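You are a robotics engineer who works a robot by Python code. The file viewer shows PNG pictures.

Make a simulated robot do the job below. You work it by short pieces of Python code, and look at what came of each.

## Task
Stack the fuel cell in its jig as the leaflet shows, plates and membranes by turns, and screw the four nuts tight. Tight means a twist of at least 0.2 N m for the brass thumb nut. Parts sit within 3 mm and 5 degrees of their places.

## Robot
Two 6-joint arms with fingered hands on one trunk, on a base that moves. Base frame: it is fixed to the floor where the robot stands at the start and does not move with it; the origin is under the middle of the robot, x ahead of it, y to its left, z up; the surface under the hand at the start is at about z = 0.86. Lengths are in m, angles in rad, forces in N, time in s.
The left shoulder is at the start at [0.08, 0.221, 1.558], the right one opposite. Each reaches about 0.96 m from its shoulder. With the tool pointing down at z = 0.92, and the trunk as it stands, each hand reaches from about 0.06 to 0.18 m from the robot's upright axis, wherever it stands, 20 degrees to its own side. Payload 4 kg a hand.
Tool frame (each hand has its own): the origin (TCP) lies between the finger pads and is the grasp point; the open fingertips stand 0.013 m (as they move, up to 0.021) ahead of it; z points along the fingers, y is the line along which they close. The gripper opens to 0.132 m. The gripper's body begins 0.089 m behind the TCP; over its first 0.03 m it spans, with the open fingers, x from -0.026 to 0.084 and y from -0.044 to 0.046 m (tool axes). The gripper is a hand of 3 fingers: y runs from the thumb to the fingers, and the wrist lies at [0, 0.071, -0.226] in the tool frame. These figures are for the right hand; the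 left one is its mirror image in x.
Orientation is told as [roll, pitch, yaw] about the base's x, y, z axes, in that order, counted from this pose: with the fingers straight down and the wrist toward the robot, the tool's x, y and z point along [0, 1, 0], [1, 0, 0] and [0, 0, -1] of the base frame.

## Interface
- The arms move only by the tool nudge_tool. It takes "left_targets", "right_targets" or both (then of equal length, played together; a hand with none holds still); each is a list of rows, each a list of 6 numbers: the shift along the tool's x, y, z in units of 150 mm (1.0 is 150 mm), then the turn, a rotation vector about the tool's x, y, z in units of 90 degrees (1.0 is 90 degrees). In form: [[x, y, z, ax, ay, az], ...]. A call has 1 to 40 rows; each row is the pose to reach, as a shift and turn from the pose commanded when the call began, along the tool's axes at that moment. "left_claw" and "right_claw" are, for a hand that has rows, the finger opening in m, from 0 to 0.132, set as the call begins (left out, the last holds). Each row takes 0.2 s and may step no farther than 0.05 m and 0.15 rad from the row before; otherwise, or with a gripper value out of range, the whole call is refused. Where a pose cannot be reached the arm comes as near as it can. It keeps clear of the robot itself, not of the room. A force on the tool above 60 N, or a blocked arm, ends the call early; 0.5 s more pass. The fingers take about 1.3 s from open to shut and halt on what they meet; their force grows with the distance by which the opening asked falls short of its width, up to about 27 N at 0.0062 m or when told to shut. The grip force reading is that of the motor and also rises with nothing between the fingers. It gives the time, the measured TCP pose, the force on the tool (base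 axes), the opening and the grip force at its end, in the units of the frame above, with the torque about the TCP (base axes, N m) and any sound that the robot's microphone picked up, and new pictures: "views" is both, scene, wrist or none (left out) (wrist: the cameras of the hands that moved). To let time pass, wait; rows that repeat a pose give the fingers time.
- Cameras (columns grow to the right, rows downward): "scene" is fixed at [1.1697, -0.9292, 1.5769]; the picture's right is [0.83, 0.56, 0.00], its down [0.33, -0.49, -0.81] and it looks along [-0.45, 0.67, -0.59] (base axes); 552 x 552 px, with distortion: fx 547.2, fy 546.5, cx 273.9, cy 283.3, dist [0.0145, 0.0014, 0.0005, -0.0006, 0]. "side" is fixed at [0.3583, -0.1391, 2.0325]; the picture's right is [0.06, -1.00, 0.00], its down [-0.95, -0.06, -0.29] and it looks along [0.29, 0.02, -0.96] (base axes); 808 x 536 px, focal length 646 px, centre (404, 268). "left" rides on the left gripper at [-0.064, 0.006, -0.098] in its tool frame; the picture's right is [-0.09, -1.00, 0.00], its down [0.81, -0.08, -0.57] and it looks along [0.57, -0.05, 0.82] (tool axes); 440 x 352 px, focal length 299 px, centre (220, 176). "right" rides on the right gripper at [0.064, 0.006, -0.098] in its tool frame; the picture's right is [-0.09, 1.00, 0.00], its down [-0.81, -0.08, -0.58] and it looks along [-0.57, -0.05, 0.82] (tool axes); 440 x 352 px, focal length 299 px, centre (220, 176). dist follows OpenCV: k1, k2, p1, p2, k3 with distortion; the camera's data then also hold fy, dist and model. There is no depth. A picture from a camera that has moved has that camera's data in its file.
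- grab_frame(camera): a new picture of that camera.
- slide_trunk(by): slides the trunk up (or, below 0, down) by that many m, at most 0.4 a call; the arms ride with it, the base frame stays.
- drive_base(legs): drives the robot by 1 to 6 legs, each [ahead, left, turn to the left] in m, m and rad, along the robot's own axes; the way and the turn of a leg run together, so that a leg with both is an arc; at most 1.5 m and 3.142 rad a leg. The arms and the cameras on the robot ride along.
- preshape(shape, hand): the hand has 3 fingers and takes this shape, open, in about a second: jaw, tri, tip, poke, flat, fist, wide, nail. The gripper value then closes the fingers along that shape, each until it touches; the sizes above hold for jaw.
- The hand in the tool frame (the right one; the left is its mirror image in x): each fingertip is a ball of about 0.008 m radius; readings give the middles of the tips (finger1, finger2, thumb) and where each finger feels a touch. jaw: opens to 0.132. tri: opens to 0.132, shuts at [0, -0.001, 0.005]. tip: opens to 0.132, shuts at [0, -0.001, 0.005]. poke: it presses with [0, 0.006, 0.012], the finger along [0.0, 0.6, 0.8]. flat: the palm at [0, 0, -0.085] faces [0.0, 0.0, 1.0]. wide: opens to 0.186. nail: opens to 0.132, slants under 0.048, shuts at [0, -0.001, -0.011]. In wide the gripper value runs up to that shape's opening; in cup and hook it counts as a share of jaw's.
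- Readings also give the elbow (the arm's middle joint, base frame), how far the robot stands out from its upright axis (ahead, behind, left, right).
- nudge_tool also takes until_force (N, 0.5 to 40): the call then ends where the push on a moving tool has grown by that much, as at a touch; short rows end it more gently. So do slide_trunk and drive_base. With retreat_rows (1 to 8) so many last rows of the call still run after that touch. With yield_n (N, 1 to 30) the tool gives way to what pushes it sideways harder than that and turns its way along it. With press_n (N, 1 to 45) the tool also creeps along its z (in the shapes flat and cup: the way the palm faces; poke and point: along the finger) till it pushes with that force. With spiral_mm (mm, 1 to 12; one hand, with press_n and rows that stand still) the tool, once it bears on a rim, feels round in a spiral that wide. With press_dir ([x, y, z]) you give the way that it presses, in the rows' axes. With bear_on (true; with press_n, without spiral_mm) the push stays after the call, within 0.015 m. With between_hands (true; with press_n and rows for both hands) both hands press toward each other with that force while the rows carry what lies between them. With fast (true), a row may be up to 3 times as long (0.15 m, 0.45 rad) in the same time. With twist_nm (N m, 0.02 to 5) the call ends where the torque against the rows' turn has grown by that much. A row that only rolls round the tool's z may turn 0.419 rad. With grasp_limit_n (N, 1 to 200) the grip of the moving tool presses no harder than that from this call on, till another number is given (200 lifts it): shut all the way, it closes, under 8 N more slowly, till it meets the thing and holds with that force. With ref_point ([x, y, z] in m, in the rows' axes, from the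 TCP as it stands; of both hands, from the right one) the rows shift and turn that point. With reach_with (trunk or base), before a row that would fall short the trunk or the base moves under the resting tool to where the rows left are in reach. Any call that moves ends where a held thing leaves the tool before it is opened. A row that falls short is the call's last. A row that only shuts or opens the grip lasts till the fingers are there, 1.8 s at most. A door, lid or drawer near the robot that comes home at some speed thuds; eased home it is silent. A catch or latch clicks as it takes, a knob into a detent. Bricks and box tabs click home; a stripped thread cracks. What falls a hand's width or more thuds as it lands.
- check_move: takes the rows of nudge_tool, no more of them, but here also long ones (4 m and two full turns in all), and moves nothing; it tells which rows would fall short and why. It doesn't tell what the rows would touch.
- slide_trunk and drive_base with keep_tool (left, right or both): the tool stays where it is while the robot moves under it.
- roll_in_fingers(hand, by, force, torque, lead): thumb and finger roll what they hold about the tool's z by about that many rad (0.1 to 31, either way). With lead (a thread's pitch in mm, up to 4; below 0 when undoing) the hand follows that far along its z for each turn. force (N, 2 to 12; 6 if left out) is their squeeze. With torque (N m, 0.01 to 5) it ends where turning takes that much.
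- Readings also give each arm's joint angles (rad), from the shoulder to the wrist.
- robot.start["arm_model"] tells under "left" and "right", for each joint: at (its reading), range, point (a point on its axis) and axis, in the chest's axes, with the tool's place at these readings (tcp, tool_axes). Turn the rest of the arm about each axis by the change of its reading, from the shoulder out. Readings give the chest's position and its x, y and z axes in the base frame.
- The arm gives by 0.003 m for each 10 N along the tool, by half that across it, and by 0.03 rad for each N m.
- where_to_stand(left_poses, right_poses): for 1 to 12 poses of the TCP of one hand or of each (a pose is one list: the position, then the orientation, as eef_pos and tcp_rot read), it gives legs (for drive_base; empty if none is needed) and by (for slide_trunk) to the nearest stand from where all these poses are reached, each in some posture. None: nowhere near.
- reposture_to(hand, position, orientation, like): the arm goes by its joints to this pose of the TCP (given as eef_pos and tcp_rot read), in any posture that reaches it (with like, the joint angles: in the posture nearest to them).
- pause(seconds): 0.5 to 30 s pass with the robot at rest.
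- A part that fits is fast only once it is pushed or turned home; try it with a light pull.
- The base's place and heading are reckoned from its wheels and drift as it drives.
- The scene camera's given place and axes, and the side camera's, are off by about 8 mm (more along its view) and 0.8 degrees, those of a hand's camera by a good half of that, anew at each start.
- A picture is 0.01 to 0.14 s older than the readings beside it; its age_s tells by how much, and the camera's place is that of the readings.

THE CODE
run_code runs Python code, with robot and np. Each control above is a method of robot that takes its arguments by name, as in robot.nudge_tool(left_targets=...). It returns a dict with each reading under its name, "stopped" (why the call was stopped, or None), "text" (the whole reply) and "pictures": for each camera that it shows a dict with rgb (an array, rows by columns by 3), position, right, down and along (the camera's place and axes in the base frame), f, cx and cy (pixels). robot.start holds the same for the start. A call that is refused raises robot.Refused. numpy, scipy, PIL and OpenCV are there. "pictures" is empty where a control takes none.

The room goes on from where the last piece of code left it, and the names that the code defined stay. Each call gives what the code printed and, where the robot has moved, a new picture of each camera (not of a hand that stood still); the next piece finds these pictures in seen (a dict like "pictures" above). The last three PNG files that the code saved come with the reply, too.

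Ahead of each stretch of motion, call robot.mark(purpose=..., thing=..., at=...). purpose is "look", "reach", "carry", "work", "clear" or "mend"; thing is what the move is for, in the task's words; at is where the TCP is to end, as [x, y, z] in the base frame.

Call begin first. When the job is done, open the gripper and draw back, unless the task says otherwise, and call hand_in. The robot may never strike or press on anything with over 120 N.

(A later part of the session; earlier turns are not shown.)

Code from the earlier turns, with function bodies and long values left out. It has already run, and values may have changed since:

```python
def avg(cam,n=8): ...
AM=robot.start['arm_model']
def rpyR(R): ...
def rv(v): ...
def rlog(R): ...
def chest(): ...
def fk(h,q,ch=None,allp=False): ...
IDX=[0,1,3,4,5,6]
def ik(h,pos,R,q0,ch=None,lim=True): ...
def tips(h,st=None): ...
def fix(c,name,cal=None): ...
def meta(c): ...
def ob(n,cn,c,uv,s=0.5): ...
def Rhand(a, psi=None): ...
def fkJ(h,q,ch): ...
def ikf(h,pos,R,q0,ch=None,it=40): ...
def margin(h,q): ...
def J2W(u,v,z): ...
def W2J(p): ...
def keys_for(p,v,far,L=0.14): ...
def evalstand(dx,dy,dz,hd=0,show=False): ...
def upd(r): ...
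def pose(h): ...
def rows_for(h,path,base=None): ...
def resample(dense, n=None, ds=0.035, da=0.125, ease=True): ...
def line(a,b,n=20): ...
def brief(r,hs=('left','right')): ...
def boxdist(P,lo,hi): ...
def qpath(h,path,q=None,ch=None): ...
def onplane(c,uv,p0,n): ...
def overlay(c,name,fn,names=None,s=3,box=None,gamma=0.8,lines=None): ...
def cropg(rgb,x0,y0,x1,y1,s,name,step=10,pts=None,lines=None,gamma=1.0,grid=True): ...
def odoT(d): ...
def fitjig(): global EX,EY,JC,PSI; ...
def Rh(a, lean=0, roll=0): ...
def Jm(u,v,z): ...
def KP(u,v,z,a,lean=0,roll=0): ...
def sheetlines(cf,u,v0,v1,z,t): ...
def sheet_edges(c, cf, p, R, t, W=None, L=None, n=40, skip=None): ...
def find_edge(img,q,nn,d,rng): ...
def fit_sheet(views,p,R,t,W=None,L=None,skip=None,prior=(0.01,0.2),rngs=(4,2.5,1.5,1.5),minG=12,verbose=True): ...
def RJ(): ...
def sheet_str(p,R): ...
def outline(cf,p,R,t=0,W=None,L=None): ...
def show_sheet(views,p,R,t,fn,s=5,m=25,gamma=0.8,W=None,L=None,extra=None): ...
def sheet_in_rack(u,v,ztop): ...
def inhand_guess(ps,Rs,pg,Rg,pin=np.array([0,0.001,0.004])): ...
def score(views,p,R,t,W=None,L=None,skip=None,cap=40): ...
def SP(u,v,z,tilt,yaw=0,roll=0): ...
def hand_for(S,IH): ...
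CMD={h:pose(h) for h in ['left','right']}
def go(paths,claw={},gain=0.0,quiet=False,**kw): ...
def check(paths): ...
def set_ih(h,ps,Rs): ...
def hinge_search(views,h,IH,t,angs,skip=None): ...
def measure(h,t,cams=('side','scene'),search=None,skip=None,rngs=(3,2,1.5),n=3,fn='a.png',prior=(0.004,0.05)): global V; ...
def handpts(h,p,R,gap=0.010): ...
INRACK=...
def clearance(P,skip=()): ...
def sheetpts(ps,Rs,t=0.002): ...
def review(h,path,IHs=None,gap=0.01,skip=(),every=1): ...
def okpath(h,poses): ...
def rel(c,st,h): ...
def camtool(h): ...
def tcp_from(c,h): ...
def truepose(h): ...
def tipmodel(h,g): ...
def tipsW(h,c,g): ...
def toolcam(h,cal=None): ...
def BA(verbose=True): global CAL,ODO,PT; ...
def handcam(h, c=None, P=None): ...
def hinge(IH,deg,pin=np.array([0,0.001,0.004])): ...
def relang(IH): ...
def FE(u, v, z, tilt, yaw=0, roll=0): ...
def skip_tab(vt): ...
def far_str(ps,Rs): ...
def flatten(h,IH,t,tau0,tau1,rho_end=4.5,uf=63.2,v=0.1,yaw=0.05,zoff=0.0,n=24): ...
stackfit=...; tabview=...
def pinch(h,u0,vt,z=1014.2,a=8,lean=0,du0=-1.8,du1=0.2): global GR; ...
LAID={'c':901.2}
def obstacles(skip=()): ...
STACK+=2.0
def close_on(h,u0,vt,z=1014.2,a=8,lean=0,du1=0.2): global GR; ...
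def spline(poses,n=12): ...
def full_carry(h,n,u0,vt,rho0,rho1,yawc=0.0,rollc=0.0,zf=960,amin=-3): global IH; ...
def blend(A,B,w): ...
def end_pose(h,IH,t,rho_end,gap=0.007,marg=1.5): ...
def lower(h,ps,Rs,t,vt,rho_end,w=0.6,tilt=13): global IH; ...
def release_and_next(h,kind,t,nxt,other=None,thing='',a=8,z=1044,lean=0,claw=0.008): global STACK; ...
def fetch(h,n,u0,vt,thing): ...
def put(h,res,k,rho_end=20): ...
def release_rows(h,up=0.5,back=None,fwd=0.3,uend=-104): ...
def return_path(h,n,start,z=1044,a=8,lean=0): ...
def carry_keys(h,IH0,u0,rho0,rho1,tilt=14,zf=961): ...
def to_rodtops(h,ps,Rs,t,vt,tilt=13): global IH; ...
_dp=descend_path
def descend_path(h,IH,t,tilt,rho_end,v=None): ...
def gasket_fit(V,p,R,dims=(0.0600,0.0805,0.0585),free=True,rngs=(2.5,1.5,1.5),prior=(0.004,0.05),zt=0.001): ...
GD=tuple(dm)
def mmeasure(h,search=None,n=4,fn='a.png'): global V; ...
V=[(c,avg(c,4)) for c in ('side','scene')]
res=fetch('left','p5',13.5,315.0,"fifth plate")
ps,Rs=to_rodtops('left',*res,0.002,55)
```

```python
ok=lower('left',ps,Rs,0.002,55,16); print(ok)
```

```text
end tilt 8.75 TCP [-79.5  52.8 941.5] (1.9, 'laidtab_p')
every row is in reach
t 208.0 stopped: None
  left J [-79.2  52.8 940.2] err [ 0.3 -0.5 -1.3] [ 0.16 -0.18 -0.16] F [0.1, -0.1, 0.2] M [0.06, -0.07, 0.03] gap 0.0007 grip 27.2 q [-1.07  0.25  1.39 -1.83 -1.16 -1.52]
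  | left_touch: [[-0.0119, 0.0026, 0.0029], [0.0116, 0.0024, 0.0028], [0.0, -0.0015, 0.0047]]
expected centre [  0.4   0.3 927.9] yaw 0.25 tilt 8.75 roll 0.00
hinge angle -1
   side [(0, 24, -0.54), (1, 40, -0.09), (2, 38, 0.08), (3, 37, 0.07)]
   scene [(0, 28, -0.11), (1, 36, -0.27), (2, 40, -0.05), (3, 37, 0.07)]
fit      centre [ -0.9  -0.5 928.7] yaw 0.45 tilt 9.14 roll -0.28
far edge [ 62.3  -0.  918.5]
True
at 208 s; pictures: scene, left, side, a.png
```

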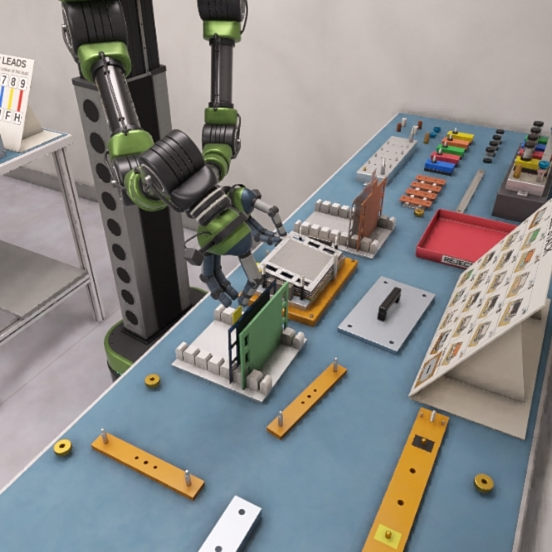

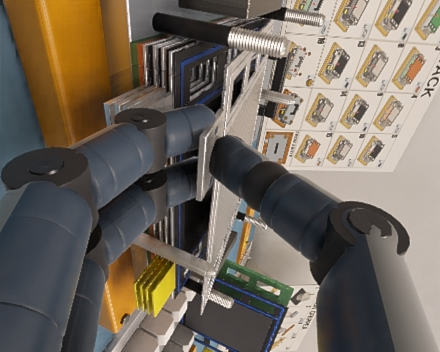

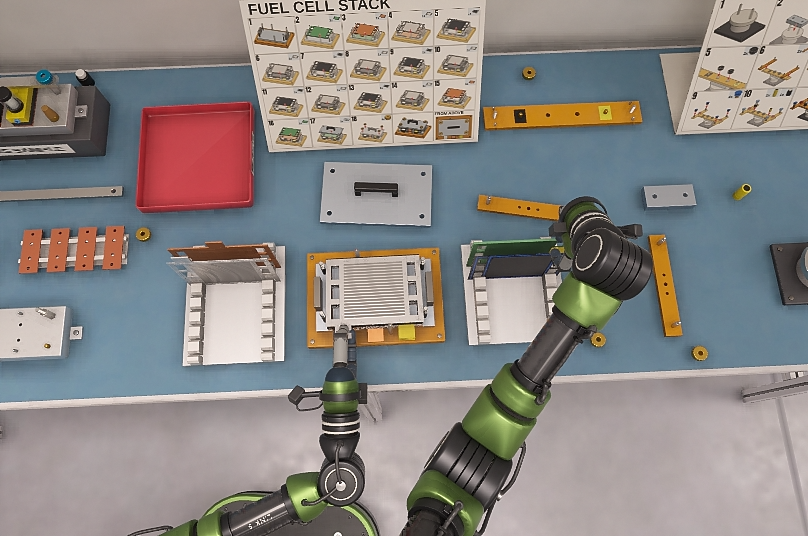

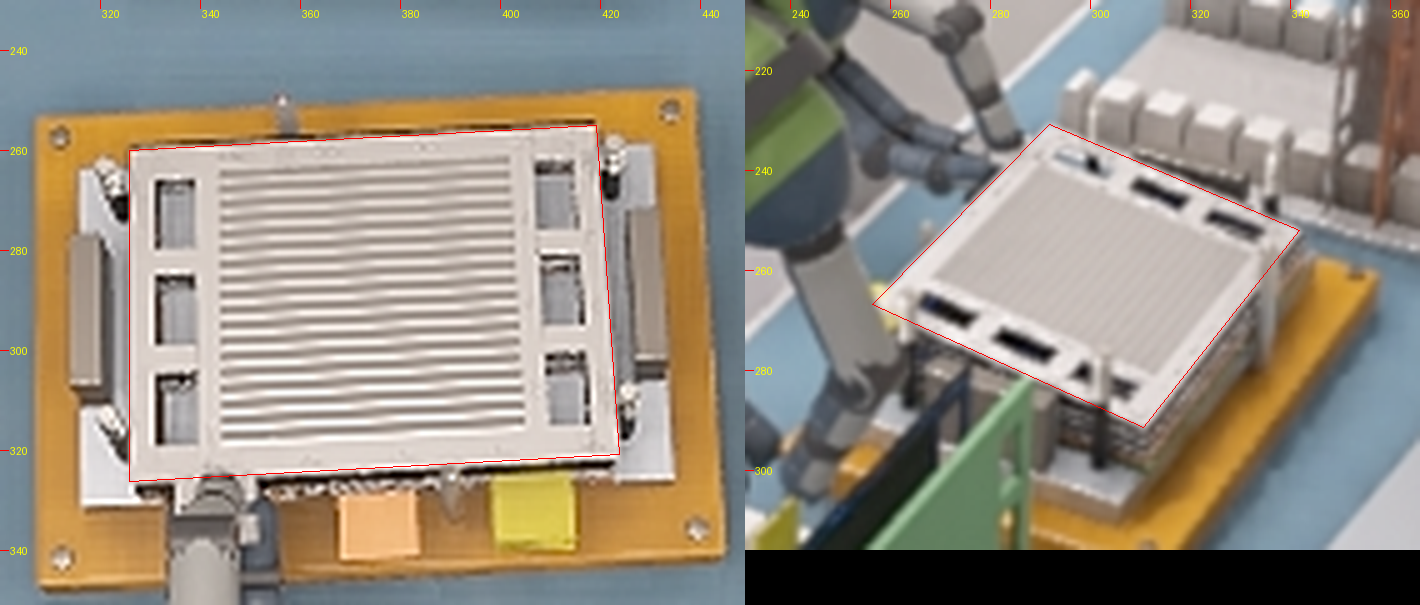

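```python
def release_and_next(h,kind,t,nxt,other=None,thing='',a=8,z=1044,lean=0,claw=0.008,fwd=0.3):
    global STACK
    rel_=release_rows(h,up=0.5,fwd=fwd,back=23); ret=return_path(h,nxt,rel_[-1],a=a,z=z,lean=lean); P={h:rel_+ret}
    STACK+=t
    if kind in 'mpc': LAID[kind]=STACK
    if other:
        o,tg=other; dn=resample(line(CMD[o],tg),n=6); P[o]=[CMD[o]]*(len(P[h])-6)+dn
    print('min clearance',min(clearance(handpts(h,*x,claw)) for x in ret))
    if not check(P):
        STACK-=t; return False
    robot.mark(purpose="clear",thing=thing,at=list(map(float,ret[-1][0])))
    r=go(P,claw={h:claw}); stackfit(t/1000,{'m':-55,'p':55,'c':0,'g':None}[kind]); tabview(h,nxt,'b.png'); return True
INRACK['p6']=43.5
ok=release_and_next('left','p',2.0,'p6',('right',KP(31.6-2.7,-314.8,1014.4,11)),"fifth plate",fwd=1.3)
```

```text
release [[-78.2, 942.0], [-79.2, 942.0], [-84.9, 940.0], [-90.1, 938.5], [-94.5, 936.5], [-98.9, 932.5], [-104.0, 934.5]]
min clearance (11.3, 'p6tab')
every row is in reach
t 212.6 stopped: None
  left J [  42.   311.4 1043.8] err [ 0.3 -2.7 -0.2] [0.11 0.27 0.14] F [-0.2, -0.6, 0.7] M [-0.02, -0.02, -0.02] gap 0.0088 grip 0.0 q [-0.29  0.51  1.9  -0.29 -1.61 -2.88]
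  right J [  28.1 -315.8 1014.3] err [-0.8 -1.  -0.1] [0.06 0.06 0.02] F [0.9, 0.3, 0.4] M [0.01, -0.03, 0.0] gap 0.0083 grip 0.1 q [ 0.57  0.73  1.38  0.52 -1.37  2.56]
   side [(0, 16, -0.59), (1, 40, -0.06), (2, 39, -0.04), (3, 40, -0.09)]
   scene [(0, 26, -0.09), (1, 35, -0.12), (2, 37, -0.0), (3, 16, 1.11)]
laid centre [  1.    0.4 918.5] yaw -0.34 tilt 0.34 roll -0.43
at 213 s; pictures: scene, right, left, side, a.png, b.png
```

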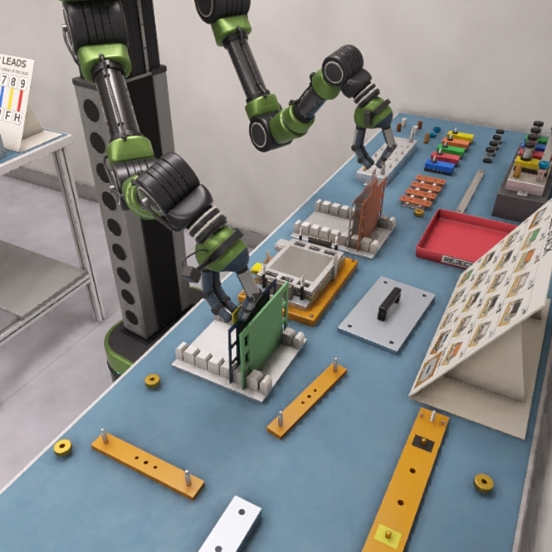

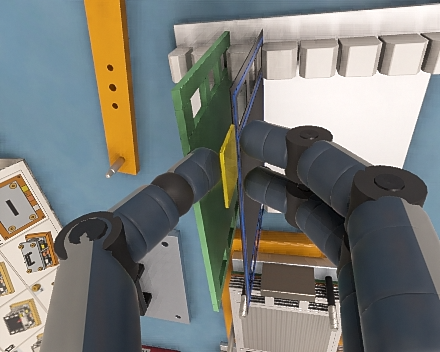

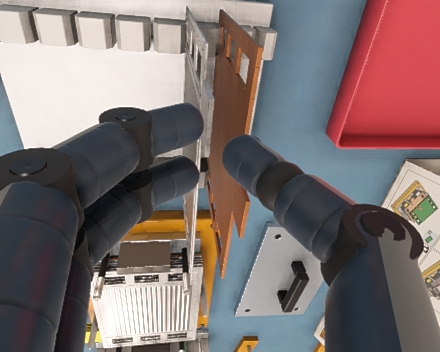

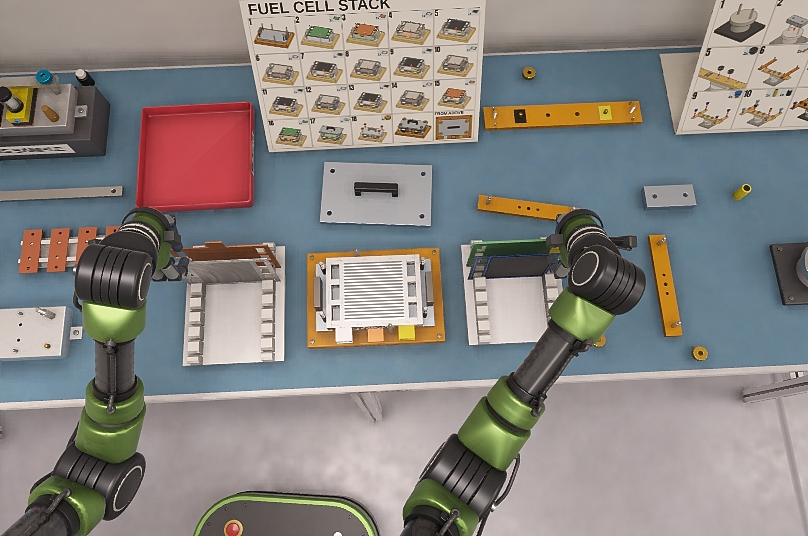

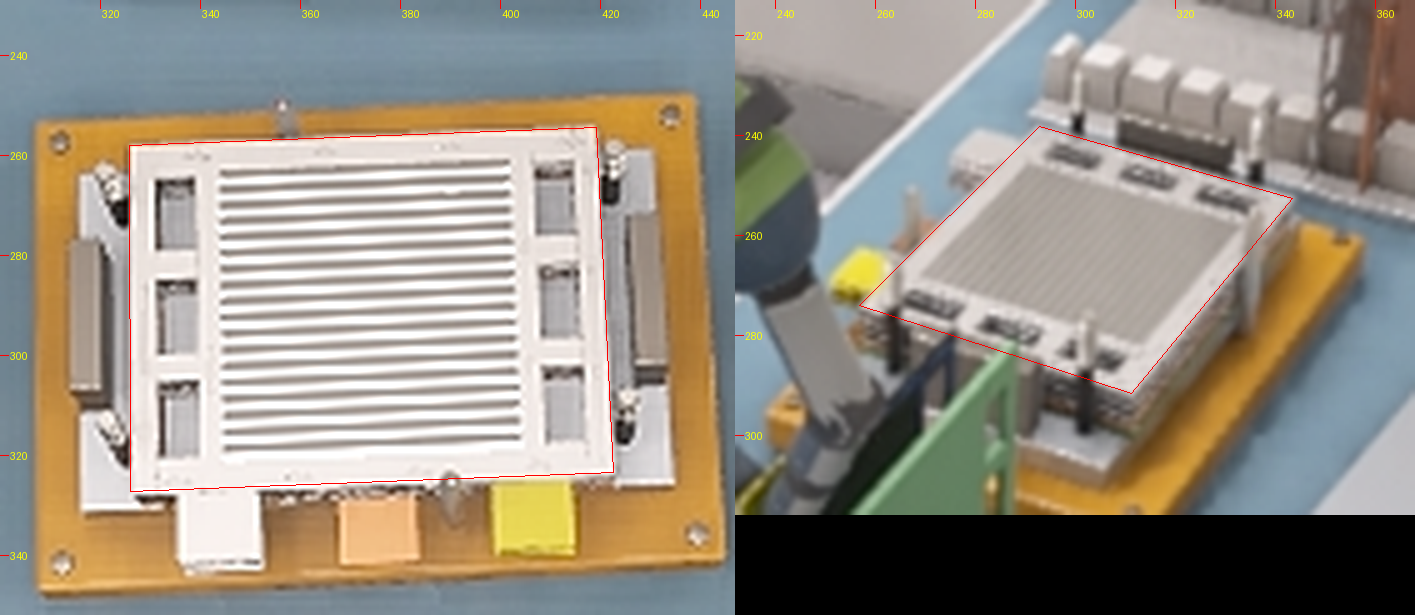

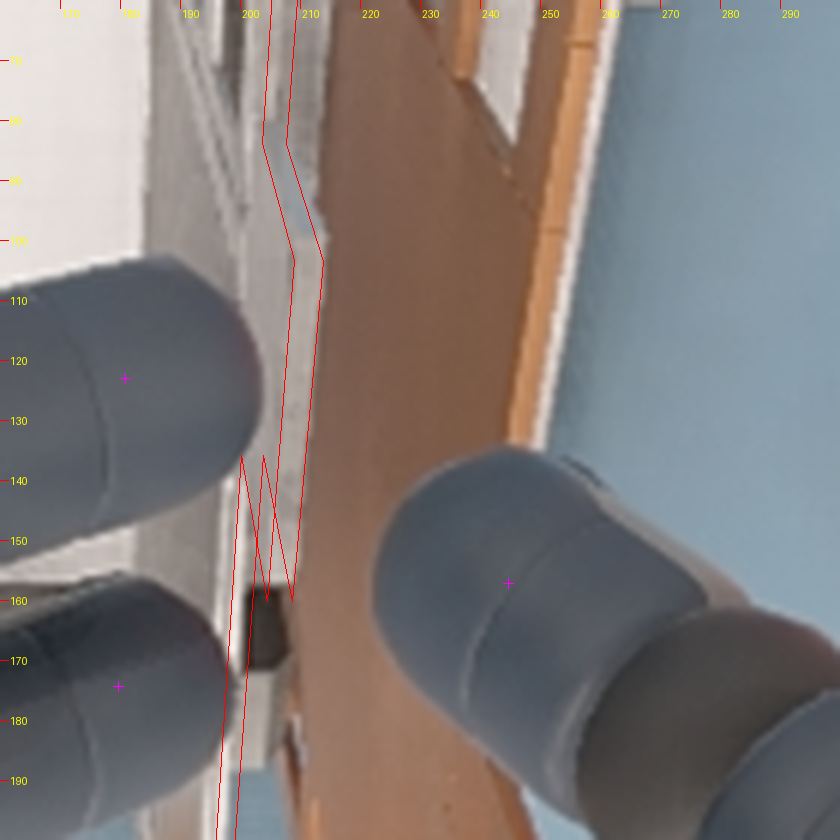

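```python
INRACK['p6']=43.7
res=fetch('right','m5',27.6,-314.8,"fifth membrane")
if res is not None:
    a,b,_=gasket_fit(V,*res,dims=GD,free=False); res=(a,b)
```

```text
t 213.7 stopped: None
  right J [  27.7 -314.8 1013.1] err [-0.1 -0.  -1.1] [ 0.11 -0.25  0.08] F [-0.3, 0.2, -0.6] M [0.01, 0.08, 0.0] gap 0.0 grip 26.8 q [ 0.56  0.75  1.35  0.49 -1.4   2.57]
  | right_touch: [[0.0121, 0.002, 0.0051], [-0.0121, 0.0017, 0.0048], [0.0003, -0.0007, 0.0024]]
sheet clearance (6.9, 'rod4590')
every row is in reach
t 218.6 stopped: None
  right J [-77.3 -55.  992.1] err [0.3 0.7 0.2] [-0.05  0.3  -0.11] F [-0.2, -0.8, -0.1] M [-0.03, 0.02, -0.04] gap 0.0003 grip 26.8 q [ 0.35 -0.33  2.12  1.87 -0.46  1.4 ]
  | right_touch: [[0.0113, 0.0014, 0.0043], [-0.0117, 0.002, 0.0041], [-0.0005, 0.0002, 0.0026]]
expected centre [ -0.4  -0.3 972.4] yaw 0.25 tilt 13.00 roll 0.00
hinge angle -2.0
   side [(0, 21, -0.14), (1, 29, 0.04), (2, 24, 0.43), (3, 37, 0.05)]
   scene [(0, 28, 0.04), (1, 35, -0.02), (2, 27, -0.03), (3, 33, 0.13)]
fit      centre [ -2.   -0.7 970. ] yaw -1.04 tilt 12.41 roll -2.15
far edge [ 60.5  -1.9 956.3] rel 8.586247764351041
   side [(0, 23, 0.01), (1, 23, -0.0), (2, 18, -0.0), (3, 18, -0.0), (4, 18, -0.0), (5, 18, 0.0)]
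   scene [(0, 23, -0.0), (1, 23, -0.09), (2, 4, -0.4), (3, 18, -0.01), (4, 9, -0.1), (5, 18, -0.01)]
dims [59.7313 79.6768 56.7456] centre [ -0.4  -0.8 969.4] yaw -1.11 tilt 14.92 roll -1.56 [ 61.4  -2.  952.9]
at 219 s; pictures: scene, right, side, a.png
```

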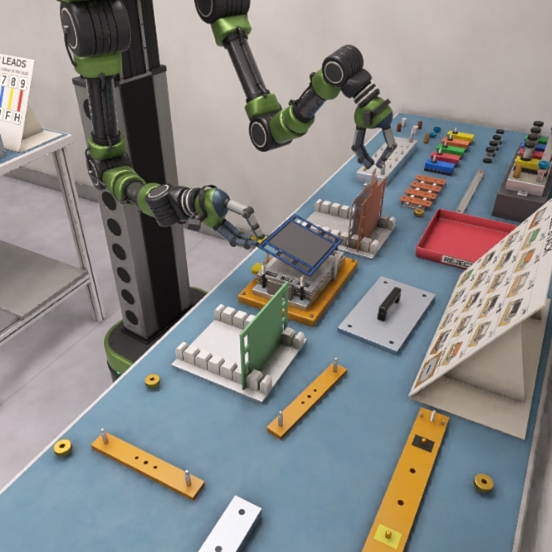

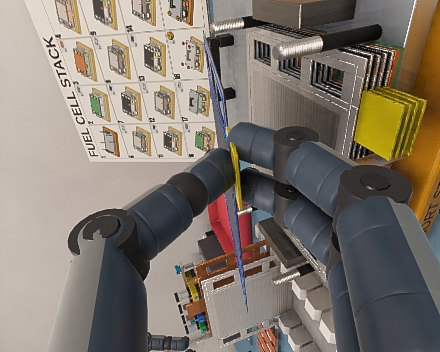

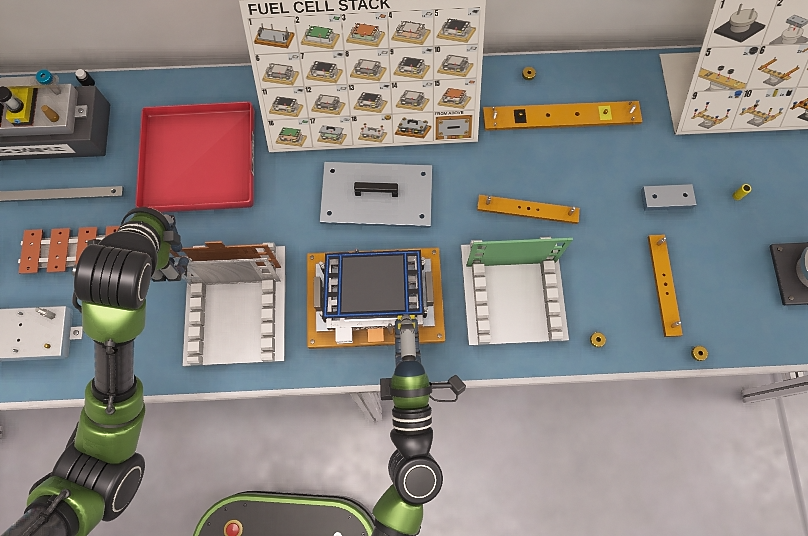

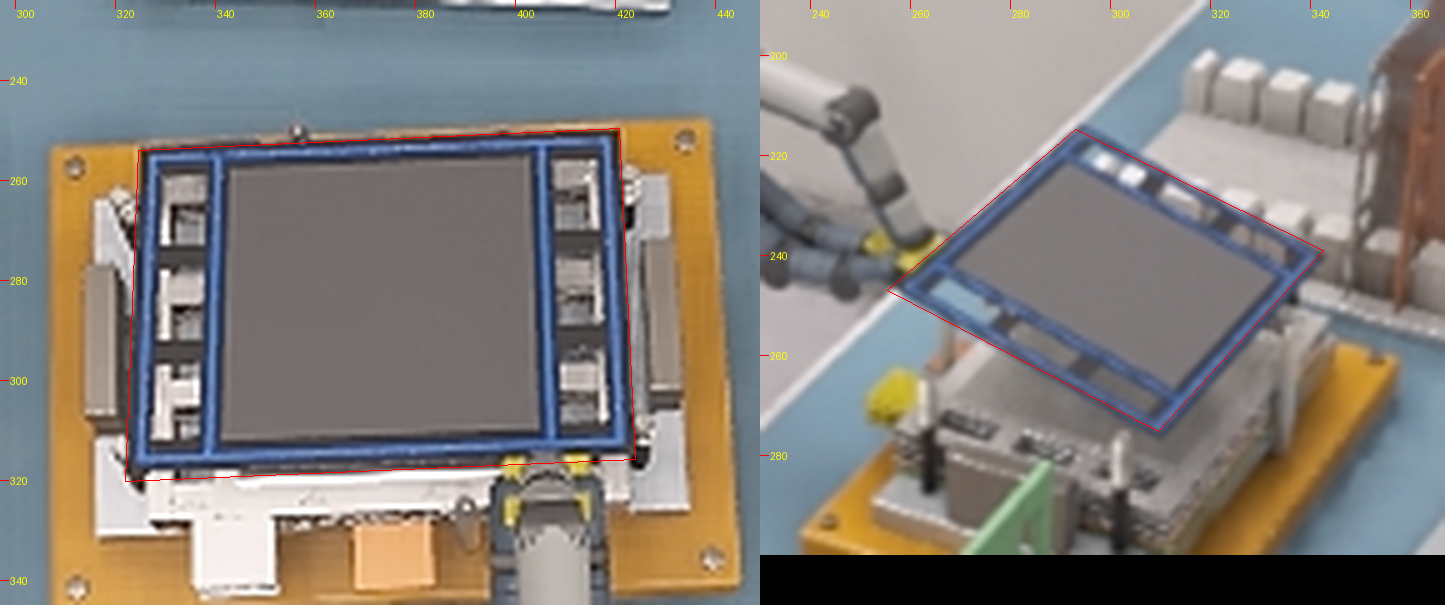

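```python
IH=set_ih('right',*res); tg=hand_for(FE(62.4,0.15,952.0,13,0.2),IH)
r=go({'right':resample(line(CMD['right'],tg),n=3,ease=False)+[tg]})
ps,Rs=mmeasure('right')
```

```text
t 220.5 stopped: None
  right J [-76.7 -54.8 984.1] err [ 0.3  1.9 -0.8] [-0.13 -0.14 -0.26] F [-1.0, 0.5, 0.4] M [-0.01, 0.04, 0.02] gap 0.0004 grip 26.8 q [ 0.37 -0.32  2.07  2.03 -0.51  1.28]
  | right_touch: [[0.0108, 0.0013, 0.0043], [-0.0121, 0.0017, 0.0038], [-0.0005, -0.0005, 0.003]]
expected centre [  0.   -0.1 966.4] yaw 0.20 tilt 13.00 roll 0.00
   side [(0, 23, 0.0), (1, 23, 0.0), (2, 18, 0.0), (3, 18, 0.0), (4, 18, 0.0), (5, 18, 0.0)]
   scene [(0, 23, -0.0), (1, 23, -0.0), (2, 3, -0.49), (3, 17, -0.1), (4, 7, -0.09), (5, 18, -0.0)]
dims [59.7324 79.6764 56.7456] centre [  0.1   0.  967.2] yaw 0.31 tilt 12.60 roll -0.02 [ 62.6   0.4 953.3]
at 221 s; pictures: scene, right, side, a.png
```

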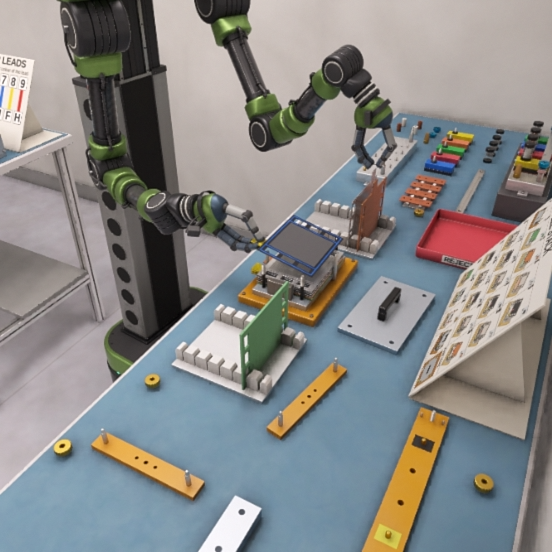

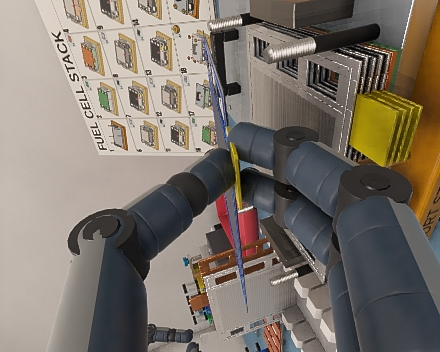

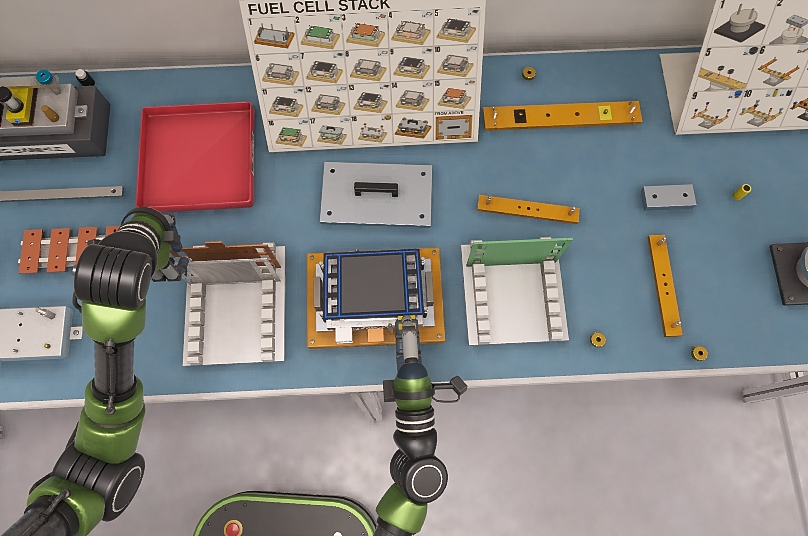

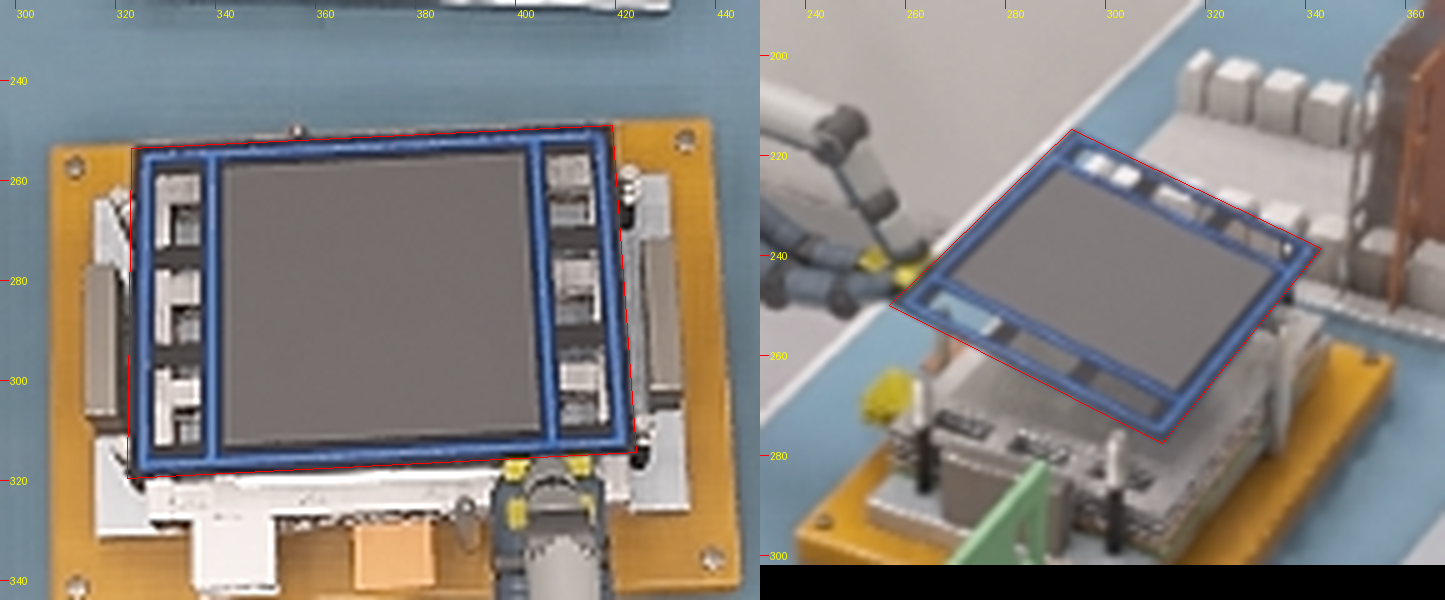

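```python
IH=blend(IH,set_ih('right',ps,Rs),0.7)
path,tau=_dp('right',IH,1.0,13,18,v=-0.05)
if check({'right':path}):
    r=go({'right':path},until_force=4); IH=hinge(IH,18-relang(IH))
    ps,Rs=mmeasure('right',search=np.arange(-3,12,1))
```

```text
end tilt 9.25 TCP [-77.  -56.9 943.8] (1.9, 'laidtab_m')
every row is in reach
t 223.5 stopped: None
  right J [-75.1 -54.9 943.4] err [ 1.9  2.1 -0.4] [ 0.1  -0.11 -0.02] F [-0.1, 0.8, 0.1] M [0.0, -0.07, -0.02] gap 0.0005 grip 26.7 q [ 0.37 -0.31  2.04  1.76 -0.5   1.5 ]
  | right_touch: [[0.0103, 0.0013, 0.0029], [-0.0119, 0.0016, 0.0028], [0.0001, -0.0004, 0.0042]]
expected centre [  0.5  -0.3 930. ] yaw 0.25 tilt 9.25 roll 0.00
hinge angle 1
   side [(0, 23, -0.01), (1, 23, 0.0), (2, 18, 0.0), (3, 18, 0.0), (4, 18, -0.0), (5, 18, 0.0)]
   scene [(0, 20, -0.04), (1, 22, -0.05), (2, 7, -0.1), (3, 12, -0.01), (4, 6, -0.15), (5, 12, -0.01)]
dims [59.7325 79.6762 56.7454] centre [  0.8   0.1 930.4] yaw 0.84 tilt 9.62 roll 0.27 [ 63.9   1.1 919.7]
at 224 s; pictures: scene, right, side, a.png
```

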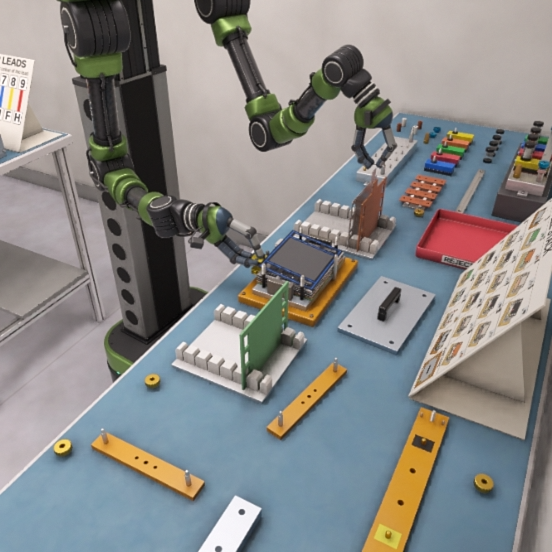

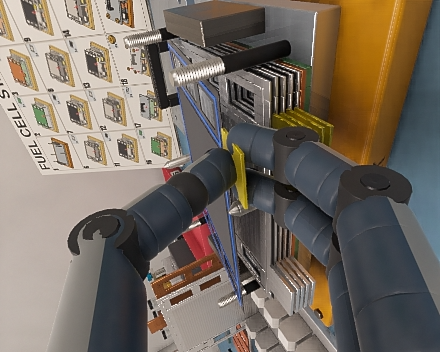

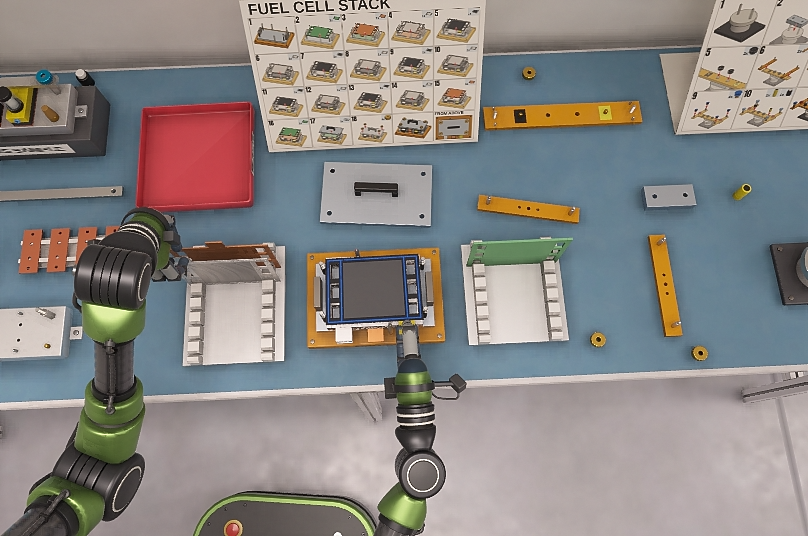

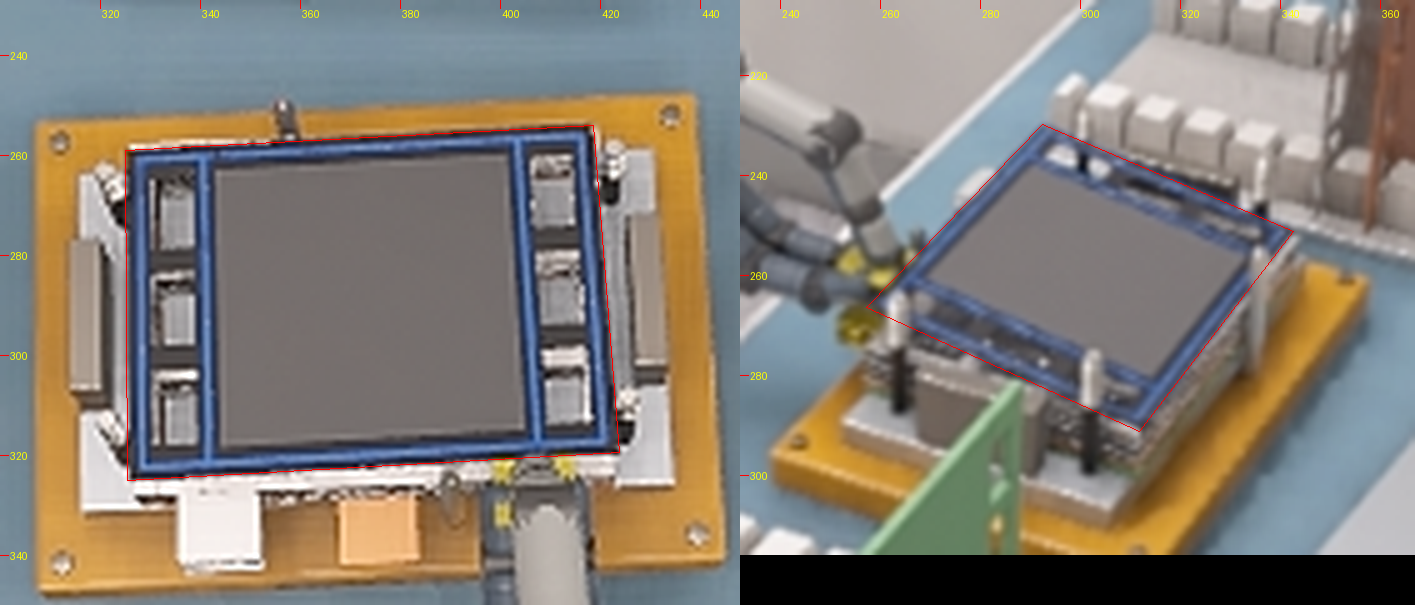

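```python
print(IDX, np.array(AM['right']['range'])[IDX])
for a_,lean in [(-3,0),(0,0),(0,5),(3,0)]:
    rel_=release_rows('right',up=0.5,fwd=0.3,back=23); ret=return_path('right','g1',rel_[-1],a=a_,z=1022,lean=lean)
    ret=ret+[KP(55.3,-258.5,994,a_,lean)]
    print(a_,lean); review('right',rel_+ret,gap=0.01,every=5)
```

```text
[0, 1, 3, 4, 5, 6] [[-1.8675  1.8675]
 [-1.1519  2.1642]
 [ 0.0349  2.5656]
 [-2.8623  2.8623]
 [-2.0071  2.0071]
 [-3.002   3.002 ]]
release [[-76.7, 944.3], [-77.7, 944.3], [-82.9, 942.3], [-88.6, 940.8], [-93.5, 938.8], [-98.3, 934.8], [-104.0, 936.8]]
-3 0
0 [-77. -57. 944.] [ 0.37 -0.3   2.03  1.75 -0.5   1.51] marg 0.54 j2  hand (1.4, 'laidtab_m') 
5 [-98. -57. 935.] [ 0.41 -0.36  2.04  1.81 -0.54  1.45] marg 0.53 j2  hand (3.5, 'laidtab_m') 
10 [ -84. -102. 1023.] [ 0.47 -0.14  2.28  0.86 -0.8   2.45] marg 0.28 j2  hand (61.6, 'rod-45-90') 
15 [   2. -184. 1057.] [ 0.43  0.49  1.89  0.46 -1.43  2.78] marg 0.22 j5  hand (61.5, 'g1') 
20 [  54. -259. 1022.] [ 0.42  0.86  1.2   0.31 -1.49  2.68] marg 0.32 j5  hand (12.9, 'g1') 
21 [  55. -259.  994.] [ 0.42  0.83  1.17  0.31 -1.43  2.66] marg 0.34 j5  hand (3.2, 'g1') 
release [[-76.7, 944.3], [-77.7, 944.3], [-82.9, 942.3], [-88.6, 940.8], [-93.5, 938.8], [-98.3, 934.8], [-104.0, 936.8]]
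0 0
0 [-77. -57. 944.] [ 0.37 -0.3   2.03  1.75 -0.5   1.51] marg 0.54 j2  hand (1.4, 'laidtab_m') 
5 [-98. -57. 935.] [ 0.41 -0.36  2.04  1.81 -0.54  1.45] marg 0.53 j2  hand (3.5, 'laidtab_m') 
10 [ -84. -102. 1023.] [ 0.47 -0.14  2.28  0.86 -0.8   2.45] marg 0.28 j2  hand (61.6, 'rod-45-90') 
15 [   1. -182. 1057.] [ 0.42  0.49  1.89  0.46 -1.43  2.78] marg 0.22 j5  hand (62.2, 'g1') 
20 [  53. -259. 1022.] [ 0.43  0.82  1.26  0.34 -1.47  2.68] marg 0.33 j5  hand (13.7, 'g1') 
21 [  55. -259.  994.] [ 0.43  0.8   1.23  0.34 -1.41  2.66] marg 0.34 j5  hand (3.0, 'g1') 
release [[-76.7, 944.3], [-77.7, 944.3], [-82.9, 942.3], [-88.6, 940.8], [-93.5, 938.8], [-98.3, 934.8], [-104.0, 936.8]]
0 5
0 [-77. -57. 944.] [ 0.37 -0.3   2.03  1.75 -0.5   1.51] marg 0.54 j2  hand (1.4, 'laidtab_m') 
5 [-98. -57. 935.] [ 0.41 -0.36  2.04  1.81 -0.54  1.45] marg 0.53 j2  hand (3.5, 'laidtab_m') 
10 [ -84. -102. 1023.] [ 0.47 -0.14  2.28  0.86 -0.8   2.45] marg 0.28 j2  hand (61.6, 'rod-45-90') 
15 [   1. -182. 1057.] [ 0.42  0.49  1.89  0.46 -1.43  2.78] marg 0.23 j5  hand (62.1, 'g1') 
20 [  54. -259. 1022.] [ 0.46  0.85  1.2   0.41 -1.48  2.69] marg 0.31 j5  hand (13.7, 'g1') 
21 [  55. -259.  994.] [ 0.45  0.83  1.17  0.41 -1.42  2.67] marg 0.33 j5  hand (3.0, 'g1') 
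release [[-76.7, 944.3], [-77.7, 944.3], [-82.9, 942.3], [-88.6, 940.8], [-93.5, 938.8], [-98.3, 934.8], [-104.0, 936.8]]
3 0
0 [-77. -57. 944.] [ 0.37 -0.3   2.03  1.75 -0.5   1.51] marg 0.54 j2  hand (1.4, 'laidtab_m') 
5 [-98. -57. 935.] [ 0.41 -0.36  2.04  1.81 -0.54  1.45] marg 0.53 j2  hand (3.5, 'laidtab_m') 
10 [ -82. -104. 1025.] [ 0.47 -0.12  2.28  0.84 -0.82  2.48] marg 0.28 j2  hand (62.2, 'rod-45-90') 
15 [  33. -213. 1060.] [ 0.44  0.6   1.71  0.46 -1.4   2.74] marg 0.26 j5  hand (53.6, 'g1') 
19 [  55. -259.  994.] [ 0.44  0.76  1.28  0.37 -1.38  2.65] marg 0.35 j5  hand (2.7, 'g1')
at 224 s; pictures: none, as the robot has not moved
```

```python
def green_path(lean,a_,vg,rho=3,u0=55.3,zg=994):
    G=KP(u0,vg,zg,a_,lean); IHg=inhand_guess(*sheet_in_rack(u0,-258.5,998.0),*G)
    K=[G,KP(u0,vg,1003,a_,lean),KP(u0,vg,1022,a_,lean),KP(u0-5,vg+3,1045,a_+2,lean)]
    F=[(u0+8,-200,966,80,rho),(u0+14,-82,972,68,rho),((u0+14+62)/2+10,-22,972,38,rho-1),(62,0,961,13,rho-2)]
    K+=[hand_for(FE(*f[:4],0.25 if i==3 else 0),hinge(IHg,f[4]-relang(IHg))) for i,f in enumerate(F)]
    D=spline(K); return G,IHg,[D[7],D[15],D[24],D[36]]+resample(D[36:],ds=0.032,da=0.105,ease=False)
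sv=dict(CMD)
for lean,vg in [(0,-258.5),(5,-254.5),(3,-256)]:
    G,IHg,path=green_path(lean,0,vg)
    path=path+[hand_for(FE(63.7,0,928.2,9,0.25),hinge(IHg,14-relang(IHg)))]
    print(lean); review('right',[G]+path,IHg,gap=0.004,every=3,skip=('g1',))
```

```text
0
0 [  55. -259.  994.] [ 0.43  0.8   1.23  0.34 -1.41  2.66] marg 0.34 j5  hand (87.0, 'rackR') (-1.0, 'rackR')
3 [  55. -259. 1022.] [ 0.43  0.83  1.25  0.34 -1.46  2.68] marg 0.33 j5  hand (115.0, 'rackR') (3.0, 'rackR')
6 [  44. -212. 1086.] [ 0.39  0.78  1.54  0.35 -1.58  2.79] marg 0.22 j5  hand (157.3, 'rod45-90') (34.1, 'rod45-90')
9 [  33. -119. 1088.] [ 0.26  0.6   1.85  0.29 -1.55  2.91] marg 0.09 j5  hand (121.4, 'rod45-90') (17.8, 'rod45-90')
12 [   8.  -53. 1079.] [ 0.17  0.33  2.14  0.27 -1.29  2.96] marg 0.04 j5  hand (116.5, 'rod45-90') (23.0, 'pinF')
15 [ -17.  -26. 1054.] [ 0.15  0.01  2.26  0.36 -0.8   2.87] marg 0.13 j5  hand (91.4, 'pinN') (21.7, 'pinF')
18 [ -42.   -7. 1020.] [ 0.13 -0.24  2.18  1.11 -0.26  2.1 ] marg 0.38 j2  hand (47.5, 'pinN') (18.8, 'pinF')
21 [-58.  -1. 949.] [ 0.12 -0.32  2.01  2.26 -0.29  0.92] marg 0.56 j2  hand (2.0, 'pinN') (-1.0, 'stack')
5
0 [  55. -254.  994.] [ 0.45  0.82  1.18  0.41 -1.42  2.68] marg 0.32 j5  hand (86.0, 'rackR') (-1.0, 'rackR')
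3 [  55. -254. 1022.] [ 0.45  0.85  1.21  0.41 -1.48  2.7 ] marg 0.30 j5  hand (114.0, 'rackR') (3.0, 'rackR')
6 [  44. -208. 1086.] [ 0.41  0.79  1.51  0.43 -1.59  2.82] marg 0.19 j5  hand (155.4, 'rod45-90') (34.0, 'rod45-90')
9 [  33. -115. 1088.] [ 0.29  0.61  1.82  0.39 -1.55  2.94] marg 0.06 j5  hand (122.1, 'rod45-90') (17.7, 'rod45-90')
12 [   8.  -49. 1079.] [ 0.21  0.34  2.12  0.38 -1.3   2.97] marg 0.03 j5  hand (116.3, 'rod45-90') (22.8, 'pinF')
15 [ -17.  -22. 1054.] [ 0.19  0.03  2.24  0.51 -0.83  2.81] marg 0.19 j5  hand (90.8, 'pinN') (21.6, 'pinF')
18 [ -42.   -3. 1020.] [ 0.18 -0.23  2.17  1.29 -0.36  2.  ] marg 0.39 j2  hand (47.2, 'pinN') (18.7, 'pinF')
21 [-58.   3. 949.] [ 0.18 -0.31  2.    2.06 -0.41  1.17] marg 0.57 j2  hand (5.1, 'pinN') (-1.0, 'stack')
3
0 [  55. -256.  994.] [ 0.44  0.81  1.2   0.38 -1.42  2.67] marg 0.33 j5  hand (86.4, 'rackR') (-1.0, 'rackR')
3 [  55. -256. 1022.] [ 0.44  0.84  1.22  0.38 -1.47  2.69] marg 0.31 j5  hand (114.4, 'rackR') (3.0, 'rackR')
6 [  44. -209. 1086.] [ 0.4   0.79  1.52  0.4  -1.59  2.8 ] marg 0.20 j5  hand (156.1, 'rod45-90') (34.0, 'rod45-90')
9 [  33. -117. 1088.] [ 0.28  0.61  1.83  0.35 -1.55  2.93] marg 0.08 j5  hand (121.8, 'rod45-90') (17.8, 'rod45-90')
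12 [   8.  -51. 1079.] [ 0.2   0.33  2.13  0.34 -1.29  2.97] marg 0.04 j5  hand (116.4, 'rod45-90') (22.9, 'pinF')
15 [ -17.  -23. 1054.] [ 0.18  0.02  2.25  0.45 -0.81  2.83] marg 0.17 j5  hand (91.0, 'pinN') (21.6, 'pinF')
18 [ -42.   -5. 1020.] [ 0.16 -0.24  2.18  1.23 -0.32  2.03] marg 0.39 j2  hand (47.4, 'pinN') (18.7, 'pinF')
21 [-58.   2. 949.] [ 0.16 -0.32  2.    2.12 -0.36  1.09] marg 0.56 j2  hand (3.9, 'pinN') (-1.0, 'stack')
at 224 s; pictures: none, as the robot has not moved
```

```python
def return_path(h,n,start,z=1044,a=8,lean=0):
    s=1 if h=='left' else -1; u0=INRACK[n]; vt=s*(258.8+(55.3 if n[0] in 'mp' else 0))+{'g':4.3,'c':1.0}.get(n[0],0); us,vs,zs=W2J(start[0])*1000
    ub=-104 if h=='right' else -108
    K=[start,KP(ub,vs+s*14,zs+55,56),KP((ub*0.6+u0*0.4) if h=='right' else ub*0.7+u0*0.3,s*150,1048 if n[0]!='g' else 1035,39),KP(ub*0.15+u0*0.85,vt-s*(48 if n[0] in 'mp' else 30),1060 if n[0]!='g' else 1040,18 if a>0 else 12),KP(u0-(1.8 if a>0 else 0),vt,z,a,lean)]
    return resample(spline(K),ds=0.037,da=0.125)
ok=release_and_next('right','m',2.0,'g1',('left',KP(43.7-2.7,315.2,1014.4,11)),"fifth membrane",a=0,z=1022,lean=5)
V=[(c,avg(c,4)) for c in ('side','scene')]
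a,b,_=gasket_fit(V,*SP(0,0,STACK-1,0),dims=GD,free=False)
```

```text
release [[-76.7, 944.3], [-77.7, 944.3], [-82.9, 942.3], [-88.6, 940.8], [-93.5, 938.8], [-98.3, 934.8], [-104.0, 936.8]]
min clearance (12.3, 'g1')
every row is in reach
t 228.8 stopped: None
  right J [  55.5 -254.1 1021.9] err [ 0.2  0.4 -0.1] [-0.24  0.17 -0.27] F [-0.7, -0.2, -0.4] M [-0.01, 0.01, 0.02] gap 0.0075 grip 0.0 q [ 0.45  0.84  1.24  0.4  -1.49  2.71]
  left J [  40.9  315.4 1015.1] err [-0.1  0.2  0.7] [-0.06  0.17  0.11] F [-0.4, -0.3, -0.4] M [0.0, -0.02, 0.03] gap 0.0088 grip 0.1 q [-0.3   0.43  1.92 -0.31 -1.5  -2.86]
   side [(0, 18, -0.12), (1, 39, -0.0), (2, 38, 0.24), (3, 39, 0.18)]
   scene [(0, 16, -0.08), (1, 35, 0.05), (2, 15, 0.01), (3, 18, 0.21)]
laid centre [  0.8   0.5 919.6] yaw 0.67 tilt -0.92 roll -0.79
   side [(0, 23, 0.0), (1, 23, 0.0), (2, 18, 0.0), (3, 18, 0.0), (4, 18, -0.0), (5, 18, 0.0)]
   scene [(0, 20, -0.0), (1, 4, -0.19), (2, 3, -0.0), (3, 1, -0.2), (4, 5, -0.1), (5, 4, -0.15)]
dims [59.7324 79.6765 56.7453] centre [  0.7   0.2 919.6] yaw 0.73 tilt 0.14 roll 0.15 [ 64.7   1.1 919.4]
at 229 s; pictures: scene, right, left, side, a.png, b.png
```

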